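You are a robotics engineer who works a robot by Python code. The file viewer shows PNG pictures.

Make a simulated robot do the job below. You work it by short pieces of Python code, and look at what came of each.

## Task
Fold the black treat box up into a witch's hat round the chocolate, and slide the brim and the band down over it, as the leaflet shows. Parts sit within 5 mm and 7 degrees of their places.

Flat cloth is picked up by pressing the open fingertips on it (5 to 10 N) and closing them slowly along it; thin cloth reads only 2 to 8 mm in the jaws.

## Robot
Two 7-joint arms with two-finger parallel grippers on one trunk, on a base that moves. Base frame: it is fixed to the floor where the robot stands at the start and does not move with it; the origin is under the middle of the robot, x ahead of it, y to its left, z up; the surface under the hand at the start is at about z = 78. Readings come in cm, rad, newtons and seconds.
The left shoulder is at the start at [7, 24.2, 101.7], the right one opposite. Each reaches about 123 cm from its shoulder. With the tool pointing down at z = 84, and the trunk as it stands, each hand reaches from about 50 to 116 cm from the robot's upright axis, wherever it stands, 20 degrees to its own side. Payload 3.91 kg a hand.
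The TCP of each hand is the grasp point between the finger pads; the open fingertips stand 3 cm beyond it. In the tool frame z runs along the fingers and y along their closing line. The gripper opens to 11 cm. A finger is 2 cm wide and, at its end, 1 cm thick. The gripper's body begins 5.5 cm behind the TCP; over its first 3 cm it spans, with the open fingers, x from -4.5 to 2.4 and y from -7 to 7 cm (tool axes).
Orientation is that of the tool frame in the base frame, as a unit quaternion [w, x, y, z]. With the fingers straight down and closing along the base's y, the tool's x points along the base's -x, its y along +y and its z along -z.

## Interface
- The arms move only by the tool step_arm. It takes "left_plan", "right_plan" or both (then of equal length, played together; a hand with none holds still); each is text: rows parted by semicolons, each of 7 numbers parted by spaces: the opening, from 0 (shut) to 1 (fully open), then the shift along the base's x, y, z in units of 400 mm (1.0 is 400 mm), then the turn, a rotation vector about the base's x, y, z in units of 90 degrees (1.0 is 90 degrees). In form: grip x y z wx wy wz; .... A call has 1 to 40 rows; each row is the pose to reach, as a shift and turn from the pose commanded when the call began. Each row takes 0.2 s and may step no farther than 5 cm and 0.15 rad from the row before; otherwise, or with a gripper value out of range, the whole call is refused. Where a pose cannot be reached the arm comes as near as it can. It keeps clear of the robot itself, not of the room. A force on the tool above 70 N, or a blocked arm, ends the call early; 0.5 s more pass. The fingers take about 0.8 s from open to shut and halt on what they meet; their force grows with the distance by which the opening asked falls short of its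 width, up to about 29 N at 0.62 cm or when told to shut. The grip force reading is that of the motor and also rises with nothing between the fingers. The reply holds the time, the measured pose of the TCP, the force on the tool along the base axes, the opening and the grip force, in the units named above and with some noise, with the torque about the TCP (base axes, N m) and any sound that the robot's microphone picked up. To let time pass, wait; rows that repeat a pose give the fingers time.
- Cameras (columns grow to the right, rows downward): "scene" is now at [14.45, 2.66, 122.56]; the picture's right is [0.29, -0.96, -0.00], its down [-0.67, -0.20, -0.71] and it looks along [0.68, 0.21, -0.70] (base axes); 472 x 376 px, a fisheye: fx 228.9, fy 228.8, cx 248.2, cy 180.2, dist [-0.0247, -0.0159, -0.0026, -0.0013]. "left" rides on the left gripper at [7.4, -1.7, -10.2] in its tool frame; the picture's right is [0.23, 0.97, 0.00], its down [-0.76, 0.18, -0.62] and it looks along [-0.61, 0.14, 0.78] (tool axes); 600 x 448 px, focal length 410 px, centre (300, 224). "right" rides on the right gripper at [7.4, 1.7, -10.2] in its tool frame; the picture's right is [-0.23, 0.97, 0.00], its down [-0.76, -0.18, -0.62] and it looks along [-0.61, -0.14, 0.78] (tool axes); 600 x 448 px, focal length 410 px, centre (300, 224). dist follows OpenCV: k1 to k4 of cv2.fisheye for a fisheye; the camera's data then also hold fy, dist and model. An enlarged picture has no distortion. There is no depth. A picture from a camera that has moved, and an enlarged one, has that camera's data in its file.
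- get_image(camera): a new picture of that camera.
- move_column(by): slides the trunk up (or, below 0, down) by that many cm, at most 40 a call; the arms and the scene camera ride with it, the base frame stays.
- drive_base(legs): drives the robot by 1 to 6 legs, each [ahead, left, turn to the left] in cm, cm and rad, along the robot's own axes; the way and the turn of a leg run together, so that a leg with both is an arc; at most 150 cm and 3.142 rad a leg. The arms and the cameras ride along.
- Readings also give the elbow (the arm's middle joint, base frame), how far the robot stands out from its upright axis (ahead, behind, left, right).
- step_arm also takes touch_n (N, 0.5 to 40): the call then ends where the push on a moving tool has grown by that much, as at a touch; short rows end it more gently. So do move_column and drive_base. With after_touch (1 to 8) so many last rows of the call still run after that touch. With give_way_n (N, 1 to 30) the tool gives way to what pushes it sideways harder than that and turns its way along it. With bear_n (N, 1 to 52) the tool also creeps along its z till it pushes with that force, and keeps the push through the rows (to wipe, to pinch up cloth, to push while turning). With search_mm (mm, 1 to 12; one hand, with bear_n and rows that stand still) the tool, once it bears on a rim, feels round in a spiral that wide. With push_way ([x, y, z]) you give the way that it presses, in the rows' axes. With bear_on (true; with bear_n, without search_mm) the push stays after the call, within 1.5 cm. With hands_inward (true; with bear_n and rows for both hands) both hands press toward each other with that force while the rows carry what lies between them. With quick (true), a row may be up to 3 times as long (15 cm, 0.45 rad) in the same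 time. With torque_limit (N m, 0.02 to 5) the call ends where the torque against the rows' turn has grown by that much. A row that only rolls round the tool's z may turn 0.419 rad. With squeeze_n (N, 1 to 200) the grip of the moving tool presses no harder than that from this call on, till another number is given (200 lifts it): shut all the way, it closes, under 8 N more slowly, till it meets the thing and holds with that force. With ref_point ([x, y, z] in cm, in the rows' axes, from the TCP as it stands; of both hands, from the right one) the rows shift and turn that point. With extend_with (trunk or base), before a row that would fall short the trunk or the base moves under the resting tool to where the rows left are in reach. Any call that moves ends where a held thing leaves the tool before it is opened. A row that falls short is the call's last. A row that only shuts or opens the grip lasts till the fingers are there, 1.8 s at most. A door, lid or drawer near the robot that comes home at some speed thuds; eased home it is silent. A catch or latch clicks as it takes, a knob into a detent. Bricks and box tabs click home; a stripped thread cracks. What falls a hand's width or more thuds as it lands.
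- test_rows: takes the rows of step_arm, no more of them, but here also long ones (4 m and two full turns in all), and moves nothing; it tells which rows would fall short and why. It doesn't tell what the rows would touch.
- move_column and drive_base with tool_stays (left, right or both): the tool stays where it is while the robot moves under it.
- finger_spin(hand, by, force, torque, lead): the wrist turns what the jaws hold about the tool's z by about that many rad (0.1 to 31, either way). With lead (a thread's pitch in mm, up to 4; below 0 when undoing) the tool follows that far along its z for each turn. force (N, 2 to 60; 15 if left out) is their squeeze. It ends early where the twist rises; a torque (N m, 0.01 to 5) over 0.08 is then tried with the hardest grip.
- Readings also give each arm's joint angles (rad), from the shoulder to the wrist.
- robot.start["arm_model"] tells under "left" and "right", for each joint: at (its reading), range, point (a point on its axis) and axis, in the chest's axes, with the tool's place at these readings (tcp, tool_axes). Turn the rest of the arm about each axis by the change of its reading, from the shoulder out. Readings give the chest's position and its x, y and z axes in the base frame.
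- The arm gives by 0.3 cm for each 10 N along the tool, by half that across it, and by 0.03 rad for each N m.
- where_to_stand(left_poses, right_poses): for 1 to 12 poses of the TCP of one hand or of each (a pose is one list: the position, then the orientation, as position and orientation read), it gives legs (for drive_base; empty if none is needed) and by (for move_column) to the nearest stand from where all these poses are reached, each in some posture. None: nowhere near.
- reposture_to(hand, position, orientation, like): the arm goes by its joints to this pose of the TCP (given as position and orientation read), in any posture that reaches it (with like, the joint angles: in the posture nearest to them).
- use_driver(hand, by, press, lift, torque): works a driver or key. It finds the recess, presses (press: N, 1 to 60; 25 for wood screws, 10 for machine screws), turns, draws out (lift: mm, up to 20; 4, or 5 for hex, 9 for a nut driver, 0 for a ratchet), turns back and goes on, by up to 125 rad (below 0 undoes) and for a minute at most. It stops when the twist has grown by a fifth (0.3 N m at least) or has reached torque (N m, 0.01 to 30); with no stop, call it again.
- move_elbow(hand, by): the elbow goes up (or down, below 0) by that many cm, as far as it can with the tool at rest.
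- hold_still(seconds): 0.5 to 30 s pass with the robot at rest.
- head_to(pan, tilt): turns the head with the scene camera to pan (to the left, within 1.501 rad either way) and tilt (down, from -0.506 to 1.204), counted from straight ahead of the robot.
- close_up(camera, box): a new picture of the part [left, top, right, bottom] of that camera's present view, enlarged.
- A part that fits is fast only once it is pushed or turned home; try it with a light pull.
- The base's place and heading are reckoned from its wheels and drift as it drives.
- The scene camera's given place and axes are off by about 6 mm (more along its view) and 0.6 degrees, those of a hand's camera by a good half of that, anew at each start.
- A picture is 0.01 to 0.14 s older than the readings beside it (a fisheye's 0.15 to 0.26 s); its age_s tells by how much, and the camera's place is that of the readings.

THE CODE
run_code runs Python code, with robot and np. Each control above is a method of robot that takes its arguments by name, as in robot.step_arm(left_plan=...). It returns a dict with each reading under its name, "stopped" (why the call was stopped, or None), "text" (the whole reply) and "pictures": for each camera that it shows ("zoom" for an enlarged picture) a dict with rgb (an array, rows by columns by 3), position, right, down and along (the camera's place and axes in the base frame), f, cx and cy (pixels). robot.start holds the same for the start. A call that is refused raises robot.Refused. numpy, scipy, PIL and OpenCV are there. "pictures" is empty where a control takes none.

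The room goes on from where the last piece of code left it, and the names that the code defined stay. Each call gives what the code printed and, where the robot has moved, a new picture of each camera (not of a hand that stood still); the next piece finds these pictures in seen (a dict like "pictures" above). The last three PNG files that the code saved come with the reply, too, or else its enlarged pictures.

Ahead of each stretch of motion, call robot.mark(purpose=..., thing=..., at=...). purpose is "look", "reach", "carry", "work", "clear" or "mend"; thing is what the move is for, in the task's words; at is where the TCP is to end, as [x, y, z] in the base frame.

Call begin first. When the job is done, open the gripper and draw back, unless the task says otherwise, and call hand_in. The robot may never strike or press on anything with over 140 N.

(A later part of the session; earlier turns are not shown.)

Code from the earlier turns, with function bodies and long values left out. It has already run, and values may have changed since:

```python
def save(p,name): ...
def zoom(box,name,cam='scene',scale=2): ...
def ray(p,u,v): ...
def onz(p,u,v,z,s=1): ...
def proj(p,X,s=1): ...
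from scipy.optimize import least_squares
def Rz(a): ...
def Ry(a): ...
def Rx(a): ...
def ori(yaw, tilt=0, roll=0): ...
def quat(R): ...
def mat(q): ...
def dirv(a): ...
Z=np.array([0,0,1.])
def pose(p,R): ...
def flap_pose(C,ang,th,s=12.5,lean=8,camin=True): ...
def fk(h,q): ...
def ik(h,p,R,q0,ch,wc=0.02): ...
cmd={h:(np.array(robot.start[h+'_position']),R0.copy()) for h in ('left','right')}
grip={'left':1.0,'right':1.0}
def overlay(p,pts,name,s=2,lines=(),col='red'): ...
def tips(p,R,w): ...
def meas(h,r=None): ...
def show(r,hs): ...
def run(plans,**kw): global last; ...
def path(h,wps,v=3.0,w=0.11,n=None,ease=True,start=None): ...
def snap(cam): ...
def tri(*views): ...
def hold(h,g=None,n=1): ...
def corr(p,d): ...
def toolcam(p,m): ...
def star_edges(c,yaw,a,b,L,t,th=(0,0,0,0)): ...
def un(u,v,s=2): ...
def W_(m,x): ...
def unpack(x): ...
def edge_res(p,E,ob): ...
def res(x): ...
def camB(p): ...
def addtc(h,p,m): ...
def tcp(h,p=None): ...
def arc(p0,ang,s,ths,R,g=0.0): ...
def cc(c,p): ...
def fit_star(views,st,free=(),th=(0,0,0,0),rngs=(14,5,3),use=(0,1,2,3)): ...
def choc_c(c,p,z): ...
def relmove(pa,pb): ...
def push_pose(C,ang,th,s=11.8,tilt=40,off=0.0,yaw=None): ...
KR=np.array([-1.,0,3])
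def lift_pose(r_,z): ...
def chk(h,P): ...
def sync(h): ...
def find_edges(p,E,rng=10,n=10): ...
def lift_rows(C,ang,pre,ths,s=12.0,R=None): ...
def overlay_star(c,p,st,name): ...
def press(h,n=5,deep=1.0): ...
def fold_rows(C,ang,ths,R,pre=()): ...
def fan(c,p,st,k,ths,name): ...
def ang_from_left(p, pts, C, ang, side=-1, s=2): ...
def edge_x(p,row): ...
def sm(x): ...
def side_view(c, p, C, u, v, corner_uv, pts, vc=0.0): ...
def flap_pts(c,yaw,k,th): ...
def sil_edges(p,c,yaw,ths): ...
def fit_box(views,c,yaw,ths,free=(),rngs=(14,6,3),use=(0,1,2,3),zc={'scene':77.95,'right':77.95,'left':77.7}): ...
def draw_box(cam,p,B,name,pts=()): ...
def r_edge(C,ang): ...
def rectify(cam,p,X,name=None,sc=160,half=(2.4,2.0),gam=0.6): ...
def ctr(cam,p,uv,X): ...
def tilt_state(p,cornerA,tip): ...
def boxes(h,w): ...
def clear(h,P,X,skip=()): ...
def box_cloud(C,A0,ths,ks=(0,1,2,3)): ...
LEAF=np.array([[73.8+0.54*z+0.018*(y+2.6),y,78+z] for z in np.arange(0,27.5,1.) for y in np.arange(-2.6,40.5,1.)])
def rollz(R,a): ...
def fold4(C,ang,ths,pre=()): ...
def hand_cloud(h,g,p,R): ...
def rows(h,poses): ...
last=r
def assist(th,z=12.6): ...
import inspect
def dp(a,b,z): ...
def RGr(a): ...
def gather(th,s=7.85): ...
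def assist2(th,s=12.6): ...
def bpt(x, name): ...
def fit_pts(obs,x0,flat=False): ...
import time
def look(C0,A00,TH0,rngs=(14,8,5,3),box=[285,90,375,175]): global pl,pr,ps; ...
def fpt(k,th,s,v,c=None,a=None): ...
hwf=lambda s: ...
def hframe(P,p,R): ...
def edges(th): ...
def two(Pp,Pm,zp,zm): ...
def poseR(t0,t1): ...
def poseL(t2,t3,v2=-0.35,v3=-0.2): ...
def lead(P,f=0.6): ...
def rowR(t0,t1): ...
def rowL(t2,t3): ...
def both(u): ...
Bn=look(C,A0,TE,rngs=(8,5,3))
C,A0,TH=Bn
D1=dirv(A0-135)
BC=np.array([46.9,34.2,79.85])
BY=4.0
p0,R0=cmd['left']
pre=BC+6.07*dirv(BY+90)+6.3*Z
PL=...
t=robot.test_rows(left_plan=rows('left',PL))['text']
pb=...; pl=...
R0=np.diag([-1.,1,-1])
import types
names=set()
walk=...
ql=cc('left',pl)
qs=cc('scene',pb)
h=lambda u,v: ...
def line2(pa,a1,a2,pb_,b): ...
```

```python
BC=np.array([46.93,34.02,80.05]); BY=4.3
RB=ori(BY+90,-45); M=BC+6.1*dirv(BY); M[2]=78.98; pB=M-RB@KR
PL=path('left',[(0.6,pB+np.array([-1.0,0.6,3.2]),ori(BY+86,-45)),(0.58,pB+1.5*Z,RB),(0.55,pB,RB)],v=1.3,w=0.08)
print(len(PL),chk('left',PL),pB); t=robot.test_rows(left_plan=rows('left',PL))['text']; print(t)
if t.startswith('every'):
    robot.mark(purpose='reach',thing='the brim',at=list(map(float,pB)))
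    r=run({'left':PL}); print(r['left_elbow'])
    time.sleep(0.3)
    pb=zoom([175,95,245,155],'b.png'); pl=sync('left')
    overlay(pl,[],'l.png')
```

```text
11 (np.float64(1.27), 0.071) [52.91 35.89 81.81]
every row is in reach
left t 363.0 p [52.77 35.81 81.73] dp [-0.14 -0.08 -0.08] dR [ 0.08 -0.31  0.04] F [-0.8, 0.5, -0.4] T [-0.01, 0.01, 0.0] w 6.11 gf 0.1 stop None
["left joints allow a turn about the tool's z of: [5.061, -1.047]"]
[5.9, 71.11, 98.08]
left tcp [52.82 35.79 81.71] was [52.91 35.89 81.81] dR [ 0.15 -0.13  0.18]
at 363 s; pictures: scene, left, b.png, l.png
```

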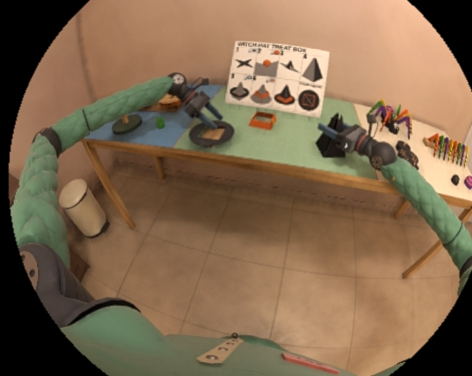

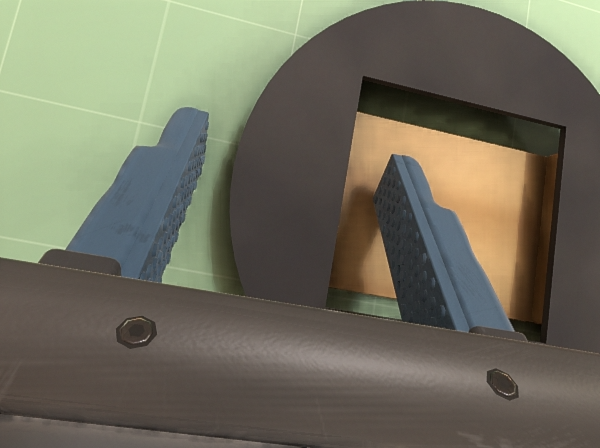

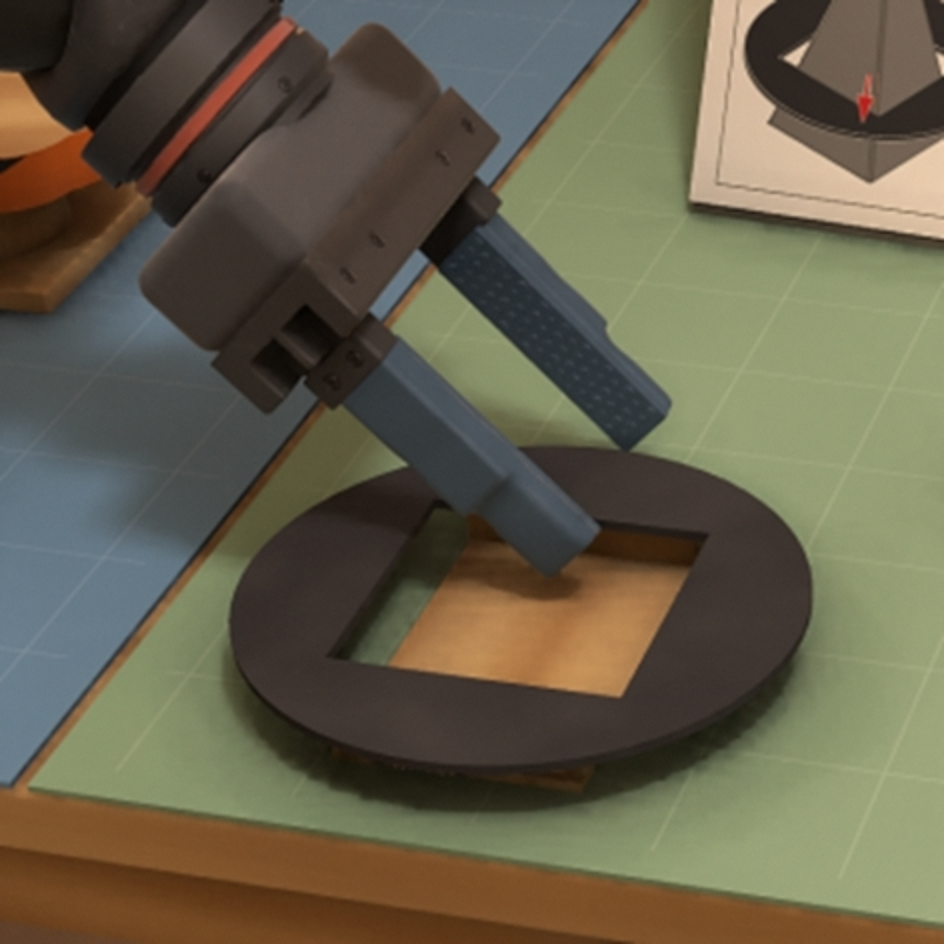

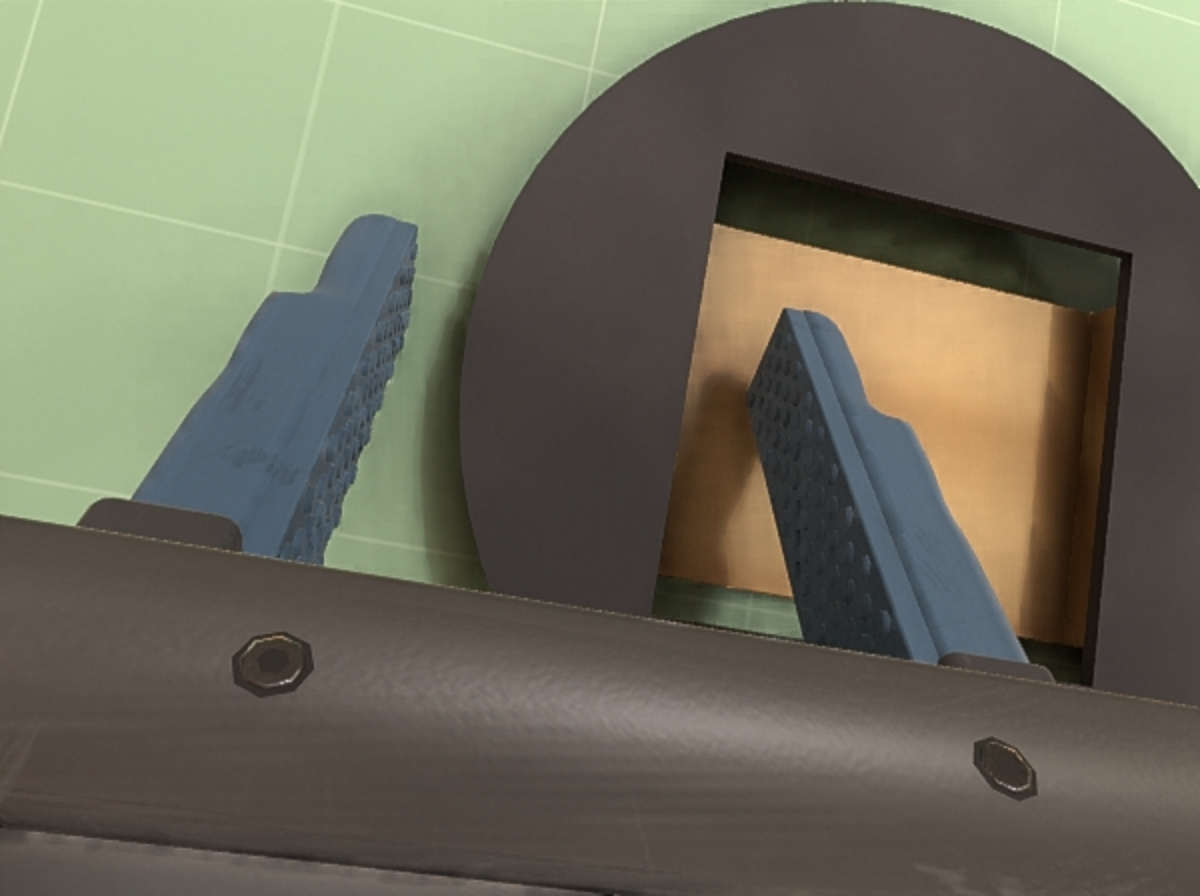

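```python
ql=cc('left',pl); pt,Rt=tcp('left',pl)[:2]; K=pt+Rt@np.array(KR)
for z in (79.6,79.85,80.05):
    P=[onz(ql,*uv,z,2) for uv in [(726,151),(1132,253),(653,610),(1094,680),(461,420)]]
    print(z,[np.round([(q-K)@dirv(BY),(q-K)@dirv(BY+90),q[2]-K[2]],2) for q in P],np.linalg.norm(P[0]-P[1]))
print([proj(ql,pt+Rt@np.array([a,s*3.05,3]),2) for a in (1,-1) for s in (1,-1)])
```

```text
79.6 [array([-1.85, -4.25,  0.74]), array([-10.2 ,  -4.2 ,   0.74]), array([-1.85,  4.07,  0.74]), array([-10.2 ,   4.04,   0.74]), array([1.89, 1.5 , 0.74])] 8.3438623890785
79.85 [array([-1.79, -4.11,  0.99]), array([-9.99, -4.06,  0.99]), array([-1.79,  4.05,  0.99]), array([-9.99,  4.02,  0.99]), array([1.88, 1.53, 0.99])] 8.191980265046974
80.05 [array([-1.75, -4.  ,  1.19]), array([-9.82, -3.95,  1.19]), array([-1.74,  4.04,  1.19]), array([-9.82,  4.01,  1.19]), array([1.87, 1.56, 1.19])] 8.070474565821758
[array([780.13, 303.05]), array([422.62, 224.93]), array([741.28, 396.68]), array([411.42, 330.68])]
at 363 s; pictures: none, as the robot has not moved
```

```python
p1=cmd['left'][0]+0.12*dirv(BY)-0.08*dirv(BY+90)-0.2*Z
r=run({'left':[(0.48,p1,RB),(0.42,p1,RB),(0.38,p1,RB),(0.0,p1,RB),(0.0,p1,RB)]},squeeze_n=10)
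if 3.4<r['left_gripper_width']<4.3:
    robot.mark(purpose='carry',thing='the brim',at=list(map(float,C+6.1*dirv(19)+1.4*dirv(109)+7*Z)))
    r=run({'left':path('left',[(0,p1+np.array([0,-0.3,2.0]),RB),(0,p1+np.array([0.3,-2,6.0]),RB)],v=1.3)})
time.sleep(0.3)
pb=zoom([175,85,245,155],'b.png'); pl=sync('left'); overlay(pl,[],'l.png')
```

```text
left t 365.3 p [52.97 35.8  81.68] dp [0.02 0.08 0.17] dR [-0.08  0.05  0.06] F [-1.1, 0.3, 1.1] T [0.07, 0.01, -0.03] w 3.78 gf 8.2 stop None
["left joints allow a turn about the tool's z of: [5.061, -1.047]"]
left t 367.1 p [53.35 33.67 87.81] dp [ 0.1  -0.05  0.3 ] dR [-0.04  0.16  0.11] F [0.2, 0.1, 0.1] T [0.0, 0.0, 0.0] w 3.77 gf 8.4 stop None
["left joints allow a turn about the tool's z of: [5.236, -1.047]"]
left tcp [53.38 33.71 87.68] was [53.25 33.72 87.51] dR [0.05 0.07 0.02]
at 367 s; pictures: scene, right, left, b.png, l.png
```

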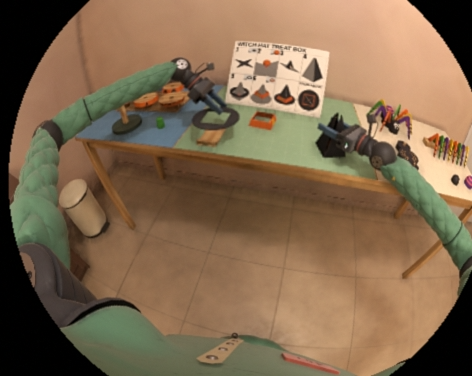

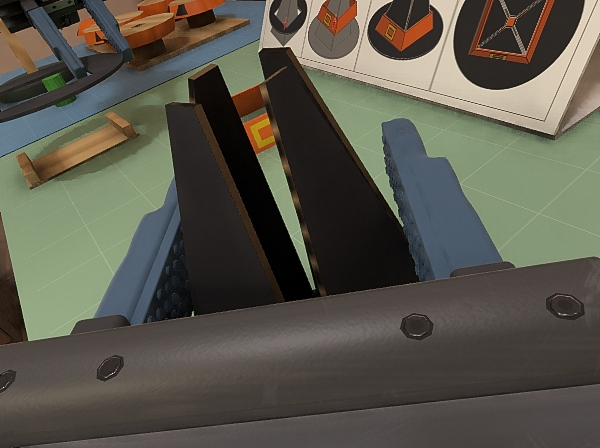

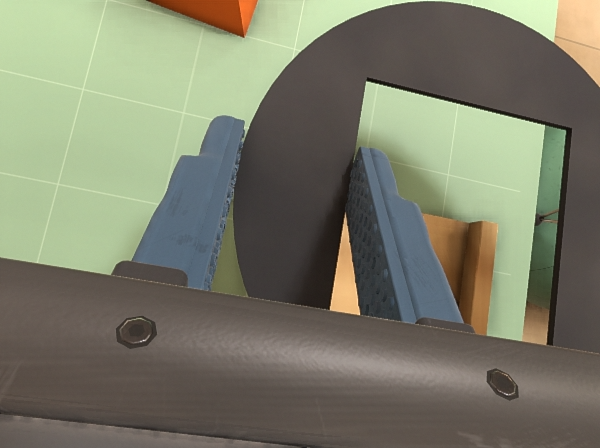

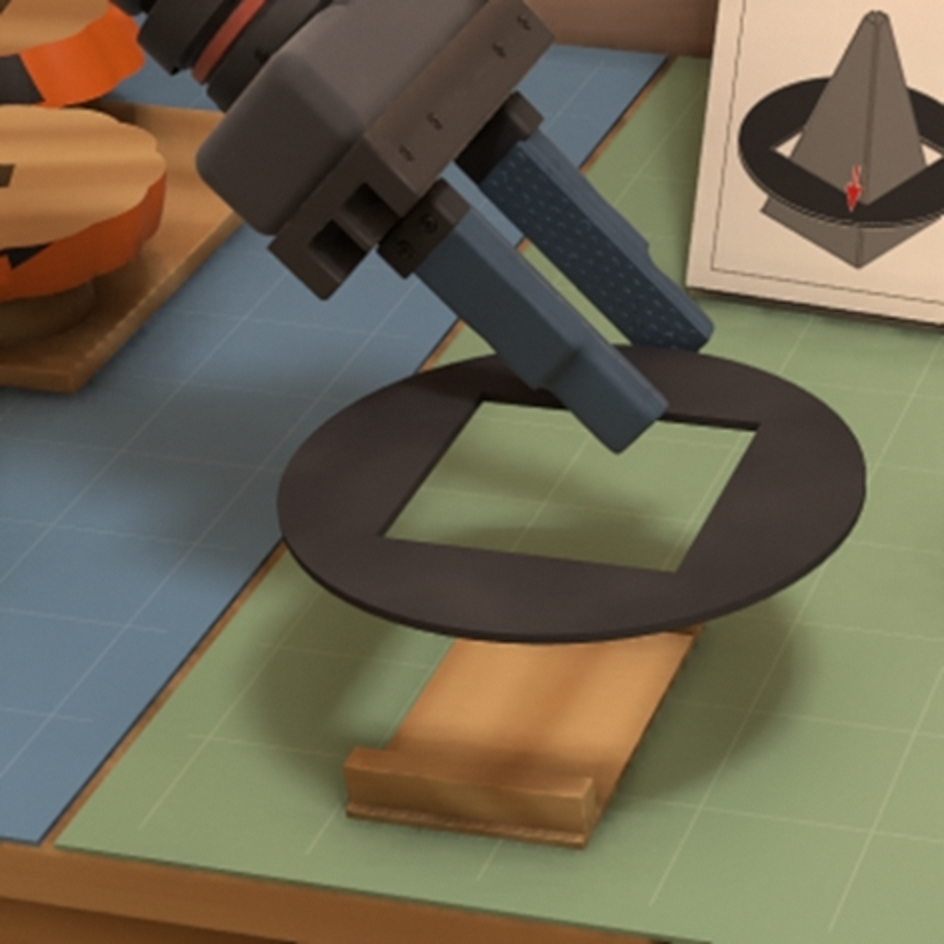

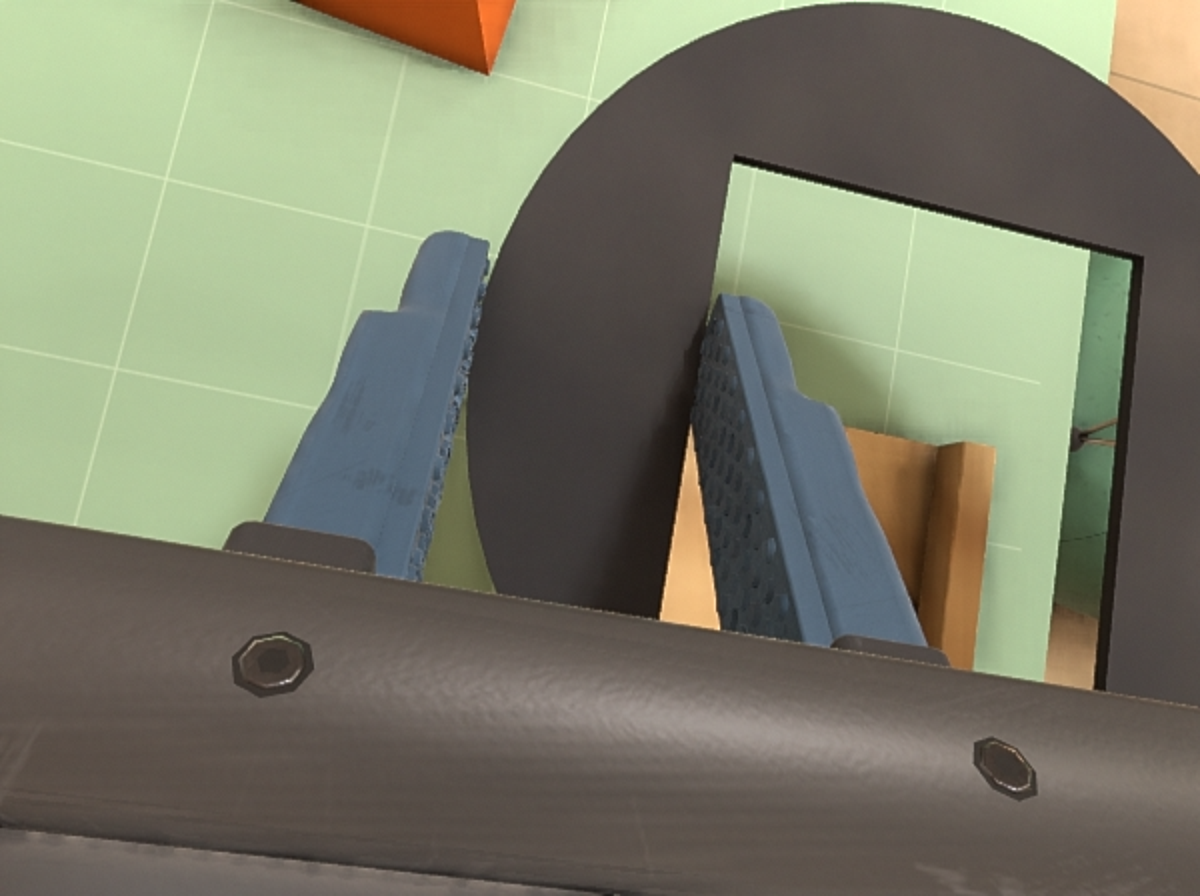

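```python
ps=zoom([285,90,375,175],'s.png'); pr=snap('right')[0]
C,A0,TH=fit_box([('scene',ps),('right',pr)],C,A0+3,[101,103,101,103],free=(0,1,2,3),rngs=(10,6,3))
BT=np.array(KR)+RB.T@(-6.05*dirv(BY)+0.75*Z)   # brim centre in the left tool frame
def brim_pose(c,a): R=ori(a-90,-45); return c-R@BT,R
def brim_cloud(p,R):
    c=p+R@BT; return np.array([c+rr*dirv(a)+dz*Z for a in range(0,360,5) for rr in (6,7,8.05) for dz in (-0.15,0.15)])
off=1.7*dirv(57); a1=A0+1.5
pe,Re=brim_pose(C+off+16.3*Z,a1)
PL=path('left',[(0,cmd['left'][0]+np.array([2.5,-11,5.0]),ori(99,-45)),(0,pe+np.array([0.8,10,0.7]),Re),(0,pe,Re)],v=2.8)
print(len(PL),chk('left',PL)); print(clear('left',PL,LEAF)); print(' '.join(clear('right',hold('right'),brim_cloud(*q[1:])) for q in PL[-6:]))
t=robot.test_rows(left_plan=rows('left',PL))['text']; print(t)
if t.startswith('every'):
    r=run({'left':PL})
    Bn=look(C,a1,TH,rngs=(8,5,3),box=[275,70,385,175])
```

```text
fit [ 51.89  -6.94 202.53  99.94 103.34 102.64 102.56] [53, 39] rms 0.061
16 (np.float64(2.75), 0.045)
18.6rail 18.6rail 18.8rail 18.9rail 18.9rail 19.1rail 19.3rail 19.5rail 19.7rail 19.9rail 20.0tip-1 20.0tip-1 20.0tip-1 20.1tip-1 20.2tip-1 20.2tip-1
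7.1tip-1 7.1fin-1 6.4rail 4.2cam 2.3cam 1.4cam
every row is in reach
left t 371.4 p [57.78 -1.75 96.38] dp [ 0.01  0.01 -0.08] dR [0.32 0.23 0.03] F [0.4, -0.2, -0.6] T [0.0, -0.04, 0.05] w 3.77 gf 8.6 stop None
["left joints allow a turn about the tool's z of: [5.934, 0.0]"]
fit [ 52.03  -7.09 205.65 100.14 103.2  102.24 102.37] [45, 15, 46] rms 0.053
at 371 s; pictures: scene, right, left, s.png, l.png, r.png
```

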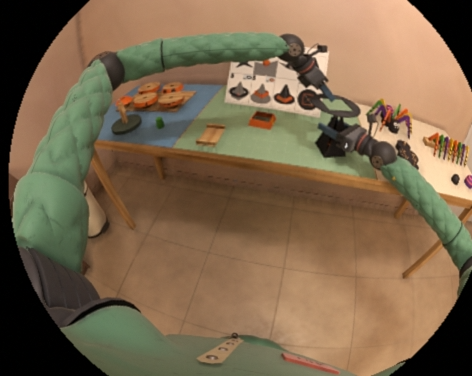

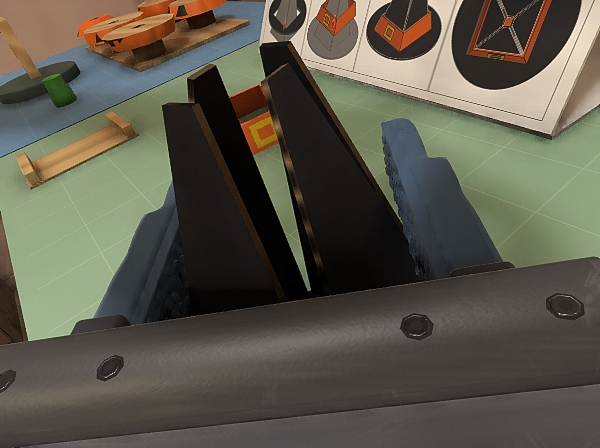

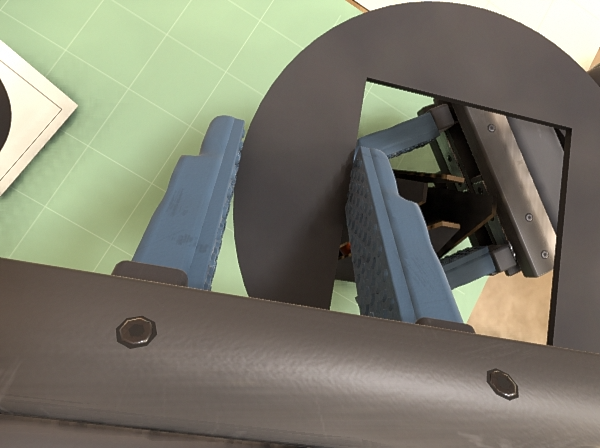

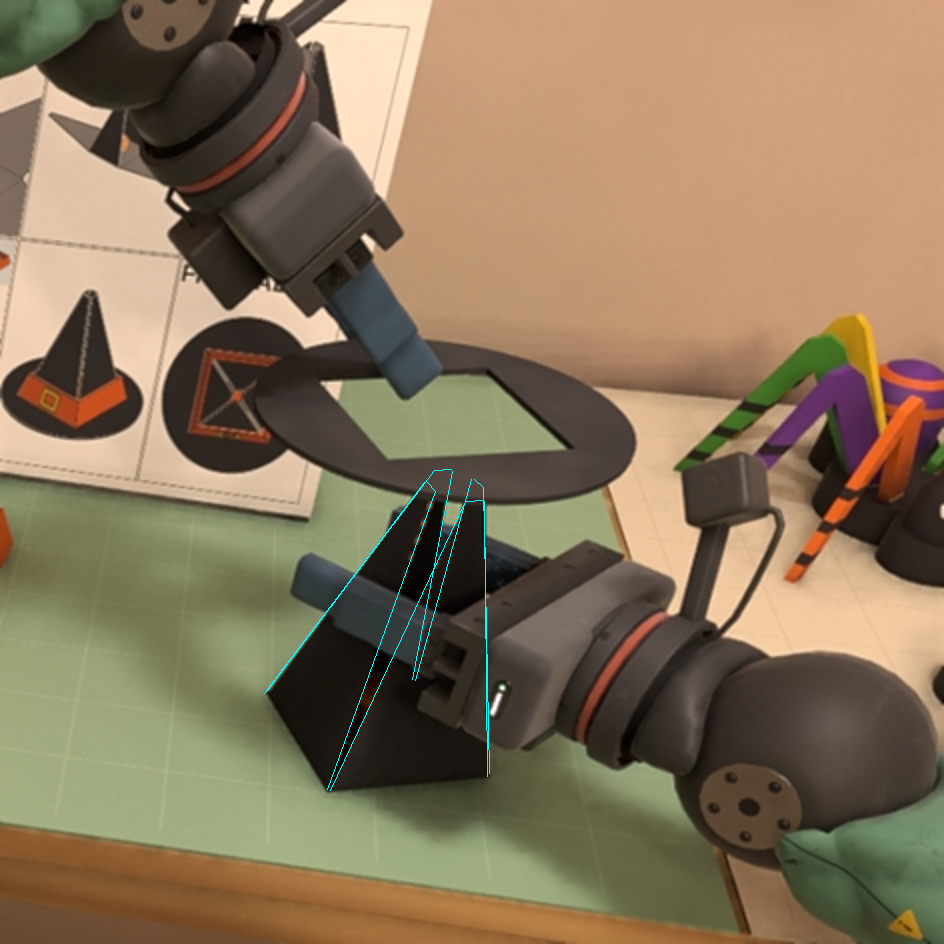

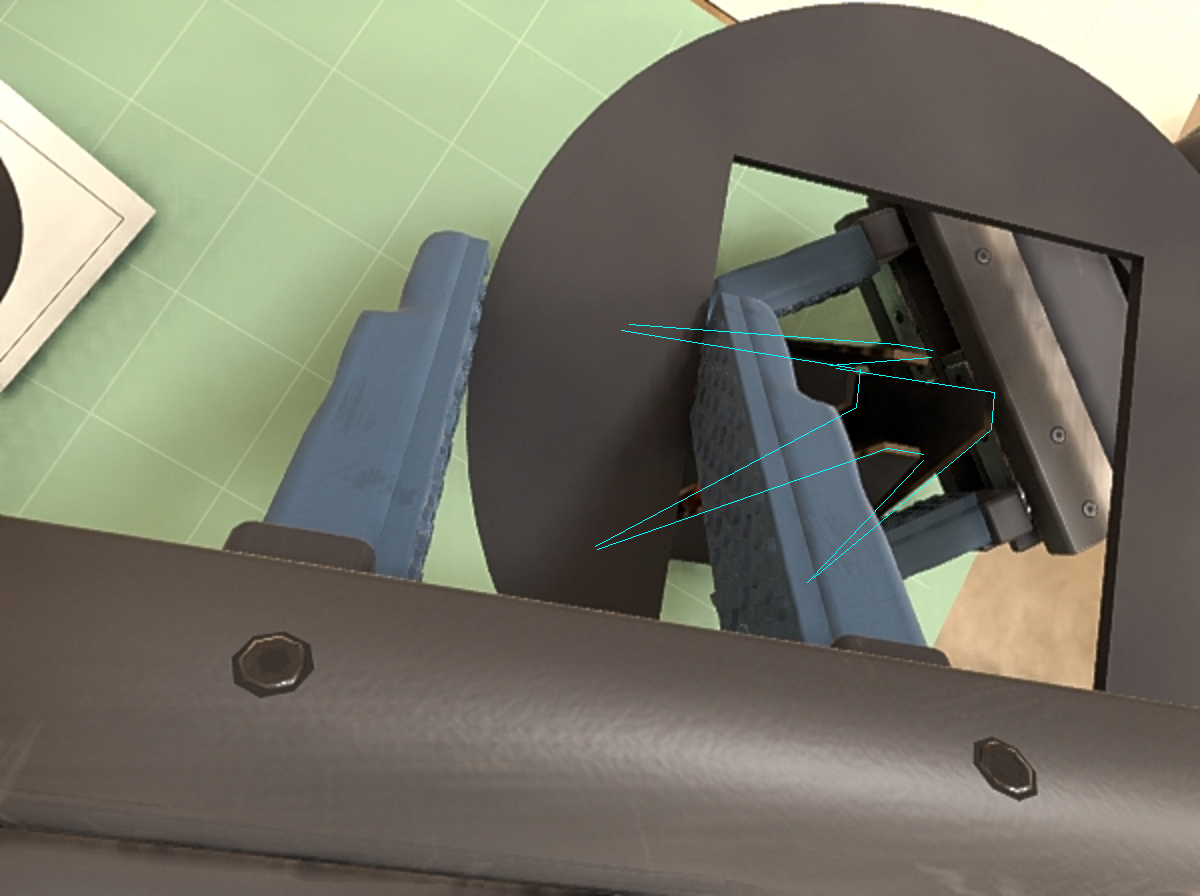

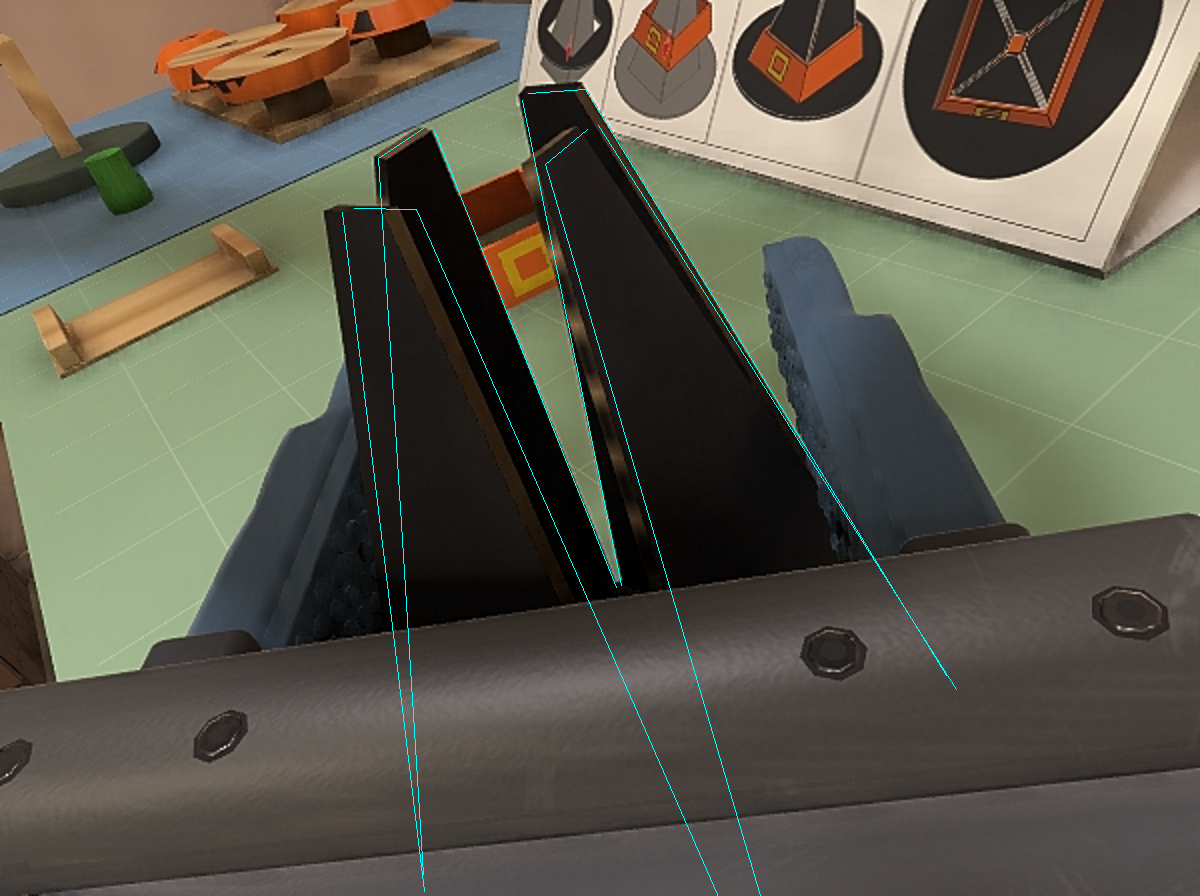

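```python
C,A0,TH=Bn; pl=sync('left'); pr=sync('right')
a1=A0-0.5
W=[brim_pose(C+1.55*dirv(57)+14.0*Z,a1),brim_pose(C+0.5*dirv(45)+11.9*Z,a1)]
PL=path('left',[(0,*w) for w in W],v=0.8)
print(len(PL)); print(' '.join(clear('right',hold('right'),brim_cloud(*q[1:])) for q in PL)); print(clear('left',PL,hand_cloud('right',grip['right'],*cmd['right']))); print(clear('left',PL,box_cloud(C,A0,TH)))
t=robot.test_rows(left_plan=rows('left',PL+[(0,*brim_pose(C+6*Z,a1))]))['text']; print(t)
if t.startswith('every'):
    r=run({'left':PL},touch_n=2.5); print(r['left_joint angles'])
    ps=zoom([275,70,385,175],'s.png')
```

```text
left tcp [57.72 -1.81 96.29] was [57.77 -1.76 96.46] dR [0.36 0.16 0.1 ]
right tcp [52.65 -5.99 86.76] was [52.73 -5.98 86.77] dR [0.   0.43 0.07]
8
1.4cam 1.4cam 1.3cam 1.5cam 1.8body 1.1body 0.7body 0.5body
5.7tip+1 5.2tip+1 4.5tip+1 3.9tip+1 3.2tip+1 2.5tip+1 1.9tip+1 1.6tip+1
5.2tip+1 5.1tip+1 4.9tip+1 4.8tip+1 4.5tip+1 4.1tip+1 3.7tip+1 3.5tip+1
every row is in reach
left t 373.9 p [57.41 -2.86 92.16] dp [0.15 0.03 0.1 ] dR [ 0.33  0.23 -0.02] F [0.1, 0.4, -0.3] T [-0.01, 0.0, -0.03] w 3.77 gf 8.5 stop None
["left joints allow a turn about the tool's z of: [5.934, -0.698]"]
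[1.899, 0.567, -1.932, 1.712, 1.899, -0.578, 3.025]
at 374 s; pictures: scene, left, s.png
```

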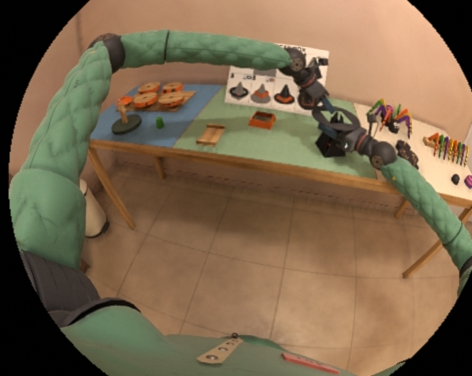

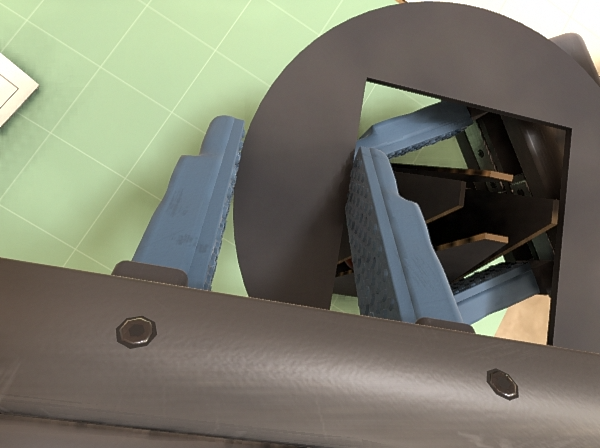

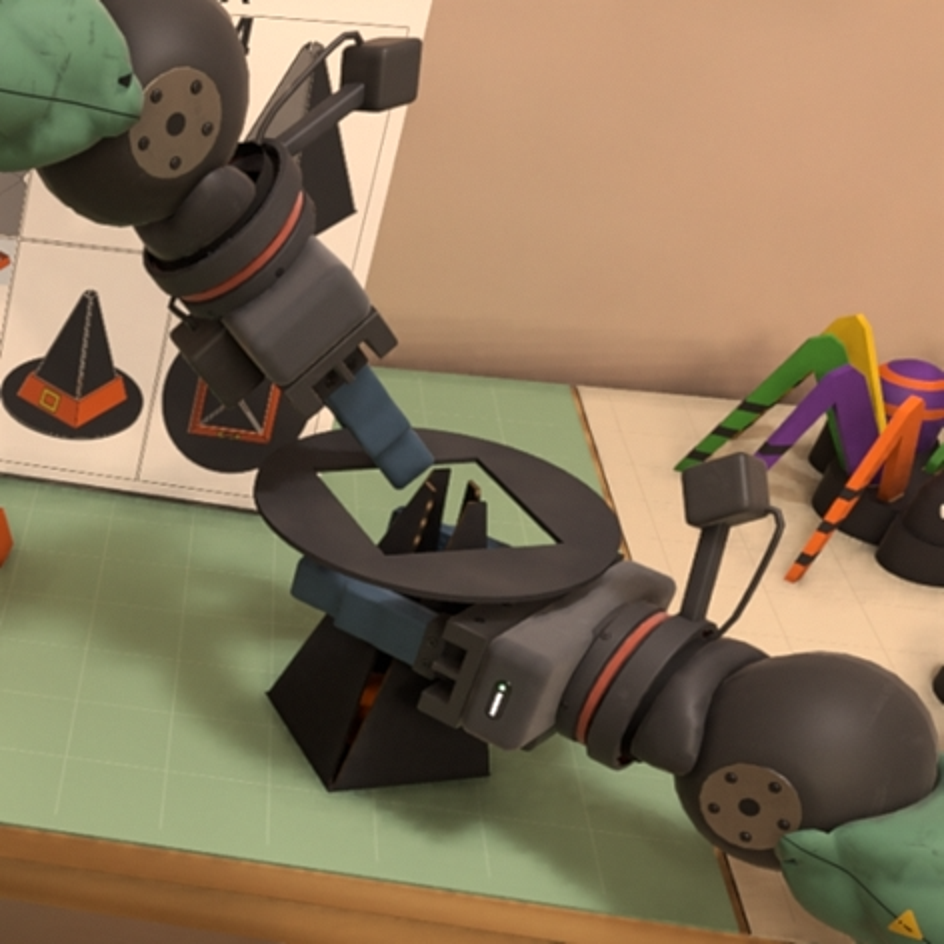

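```python
p0,Rr0=cmd['right']; dh=Rr0[:,2]*[1,1,0]
PR=[(g,p0-b*dh-0.2*min(1,b)*Z,Rr0) for g,b in zip(np.linspace(grip['right'],1,11)[1:],[0,0,0.05,0.2,0.4,0.65,0.9,1.2,1.55,2.0])]
PR+=path('right',[(1,p0-14*dh-0.2*Z,Rr0)],v=1.7,start=PR[-1])
t=robot.test_rows(right_plan=rows('right',PR))['text']; print(t,len(PR))
if t.startswith('every'):
    robot.mark(purpose='clear',thing='the flaps of the treat box',at=list(map(float,PR[-1][1])))
    r=run({'right':PR},squeeze_n=10); print(r['right_elbow'])
    time.sleep(0.3)
    Bn=look(C,A0,[93,92,95,90],rngs=(14,8,5,3),box=[275,70,385,175])
```

```text
every row is in reach 20
right t 378.5 p [ 44.91 -17.67  86.49] dp [ 0.1  -0.08 -0.07] dR [0.06 0.58 0.08] F [-0.1, 0.1, 0.3] T [-0.03, -0.05, 0.0] w 10.98 gf 0.1 stop None
["right joints allow a turn about the tool's z of: [2.967, -4.014]"]
[2.69, -72.26, 93.89]
fit [ 52.11  -7.02 206.21  93.36  92.49  93.29  89.8 ] [68, 70, 48] rms 0.078
at 379 s; pictures: scene, right, s.png, l.png, r.png
```

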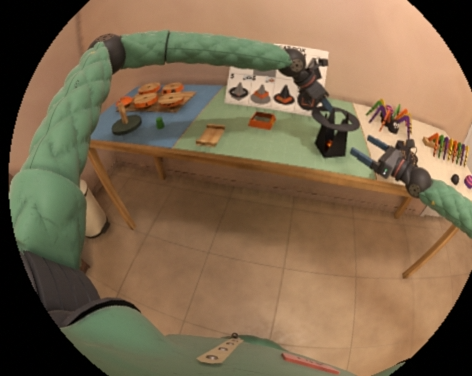

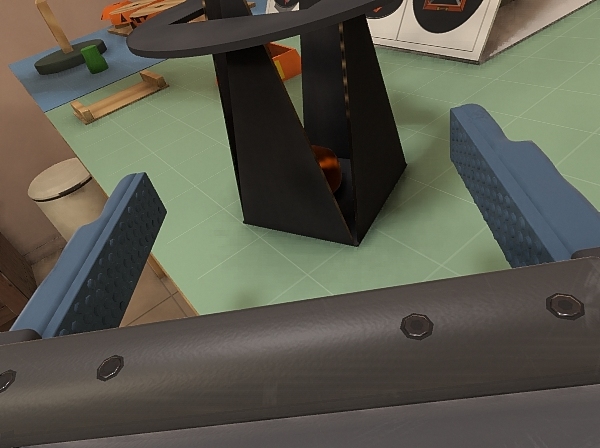

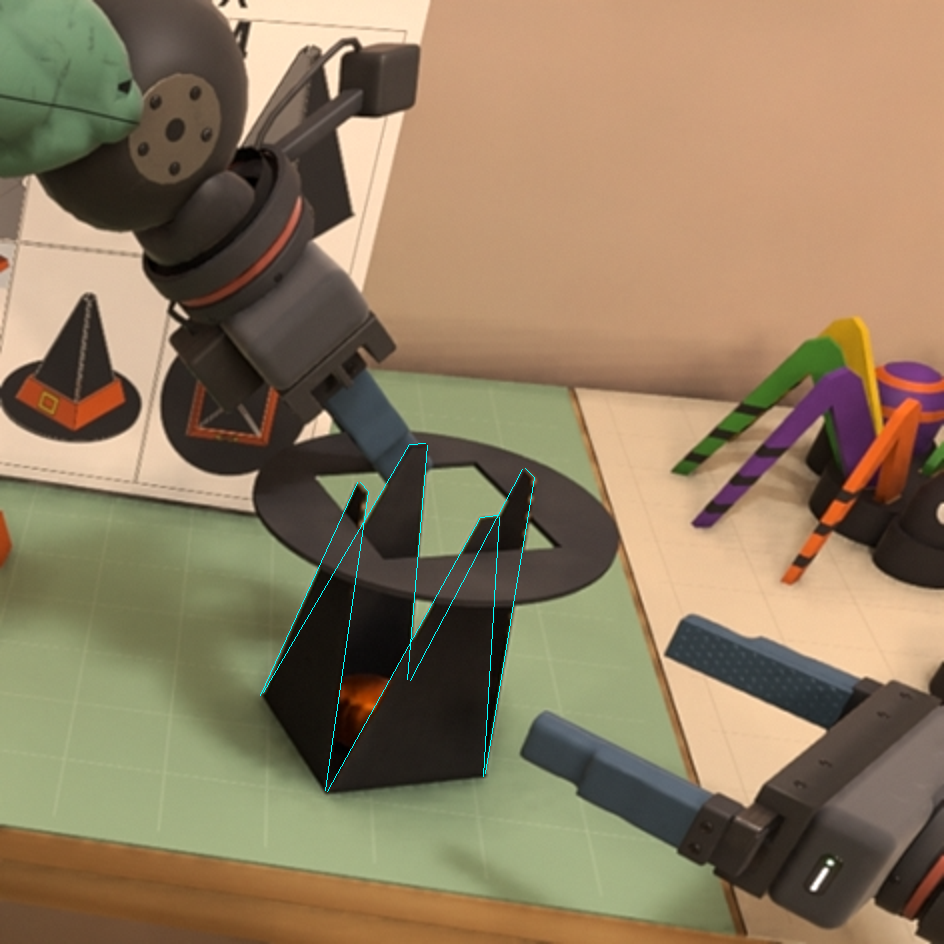

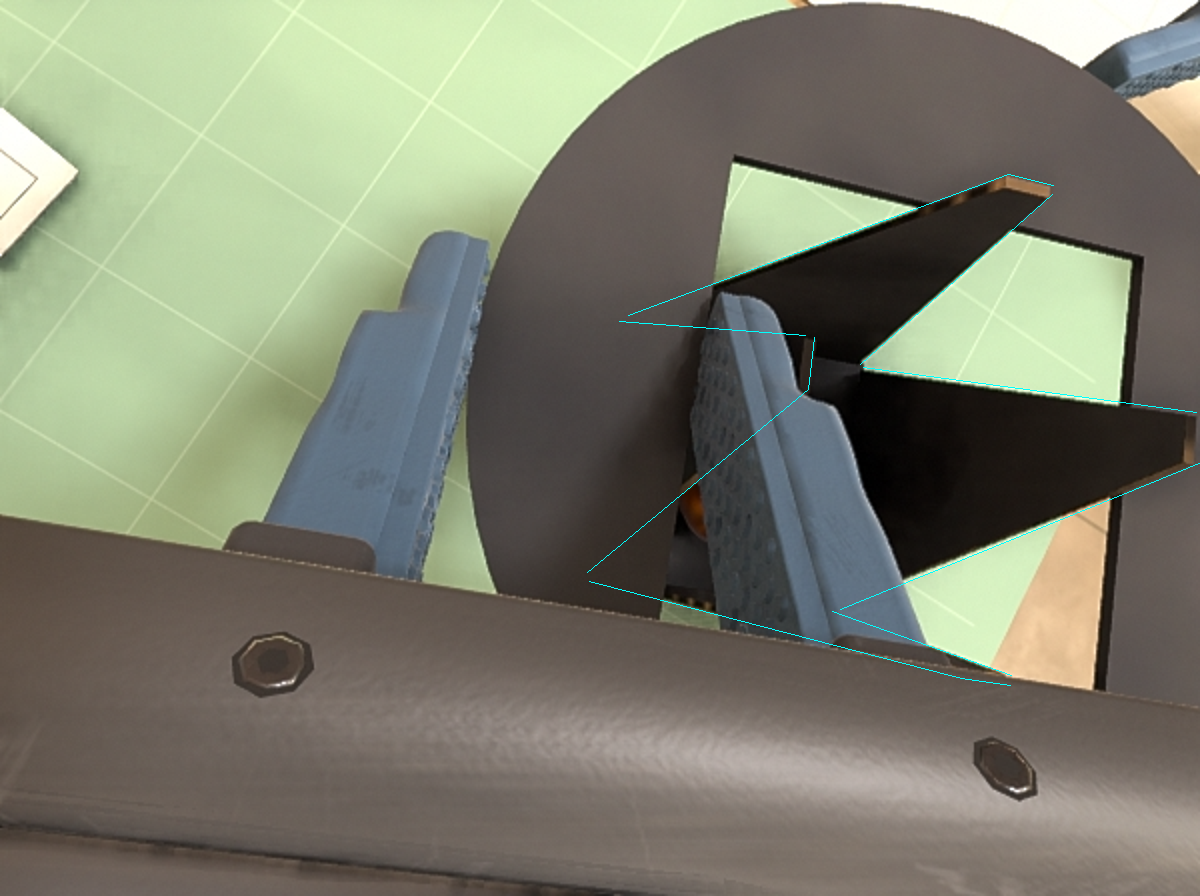

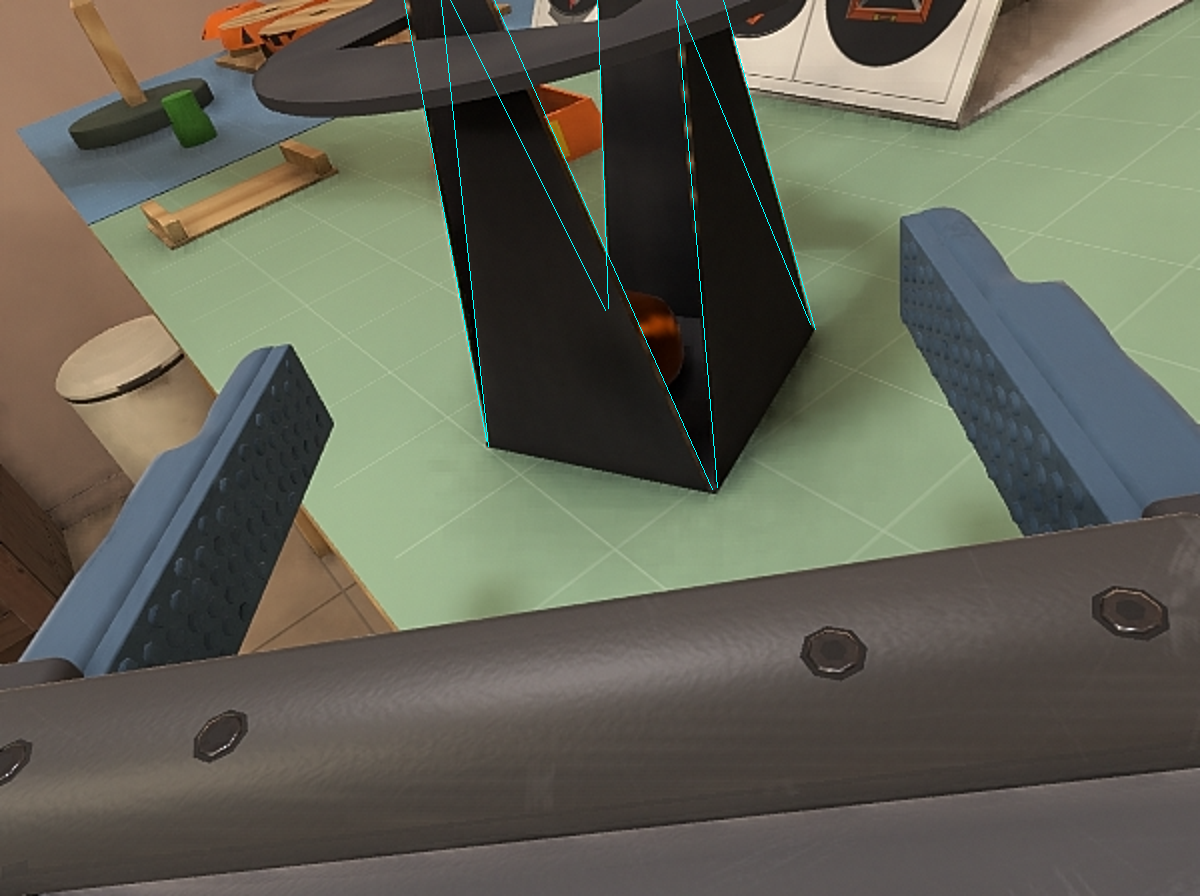

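```python
C,A0,TH=Bn; pl=sync('left'); pr=sync('right')
U=dirv(A0-180); Vv=dirv(A0-90)
RP=ori(A0,-54)
def push_pose(a,z,b=0): return C+a*U+b*Vv+z*Z-RP@KR
PR=path('right',[(1,push_pose(-9.5,9.6),RP)],v=2,w=0.065)
PL=path('left',[(0,*brim_pose(C+0.2*U-0.1*Vv+7.7*Z,A0))],n=len(PR))
print(len(PR),chk('right',PR))
X=box_cloud(C,A0,[92.8,90.6,98,92],ks=(3,)); print(clear('left',PL,X))
print(' '.join(clear('right',[b],brim_cloud(*a[1:])) for a,b in zip(PL,PR)))
print(' '.join(clear('left',[a],hand_cloud('right',*b)) for a,b in zip(PL,PR)))
t=robot.test_rows(right_plan=rows('right',PR),left_plan=rows('left',PL))['text']; print(t)
print(robot.test_rows(right_plan=rows('right',PR+[(1,push_pose(0,9),RP),(1,push_pose(0,0.7),RP)]))['text'])
if t.startswith('every'):
    robot.mark(purpose='carry',thing='the brim',at=list(map(float,PL[-1][1])))
    r=run({'right':PR,'left':PL}); print(r['right_elbow'],r['left_elbow'])
    time.sleep(0.3)
    Bn=look(C,A0,[93,91,98,92],rngs=(8,5,3),box=[275,70,385,175])
```

```text
left tcp [57.39 -2.86 92.14] was [57.26 -2.89 92.06] dR [0.39 0.27 0.02]
right tcp [ 44.92 -17.62  86.47] was [ 44.81 -17.59  86.56] dR [0.02 0.56 0.08]
15 (np.float64(0.56), 0.061)
3.7rail 3.6rail 3.3rail 3.1rail 2.8rail 2.6rail 2.4rail 2.1rail 1.9rail 1.6rail 1.4rail 1.2rail 0.9rail 0.7rail 0.6rail
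4.2tip+1 3.9tip+1 3.4tip-1 3.0tip-1 2.7tip-1 2.5tip-1 2.4tip-1 2.4tip-1 2.4tip+1 2.5tip+1 2.6tip+1 2.9tip+1 3.1tip+1 3.4tip+1 3.5tip+1
14.3tip+1 14.0rail 13.3rail 12.6rail 11.9rail 11.3rail 10.7rail 10.2rail 9.6rail 9.2rail 8.7rail 8.3rail 8.0rail 7.7rail 7.6rail
every row is in reach
every row is in reach
right t 382.7 p [ 41.86 -12.09  90.45] dp [-0.08 -0.06  0.2 ] dR [0.35 0.32 0.22] F [0.0, 0.3, 0.5] T [0.01, 0.03, 0.01] w 10.98 gf 0.1 stop None
left t 382.7 p [57.22 -3.15 87.95] dp [ 0.09 -0.07  0.09] dR [ 0.49 -0.09 -0.21] F [0.0, -0.2, -0.1] T [-0.03, -0.03, 0.0] w 3.77 gf 8.4 stop None
["left joints allow a turn about the tool's z of: [6.109, -0.698]", "right joints allow a turn about the tool's z of: [3.142, -4.887]"]
[11.84, -61.35, 80.82] [24.24, 48.27, 118.76]
fit [ 52.42  -7.4  204.88  92.2   95.82  98.81  87.66] [68, 37, 29] rms 0.085
at 383 s; pictures: scene, right, left, s.png, l.png, r.png
```

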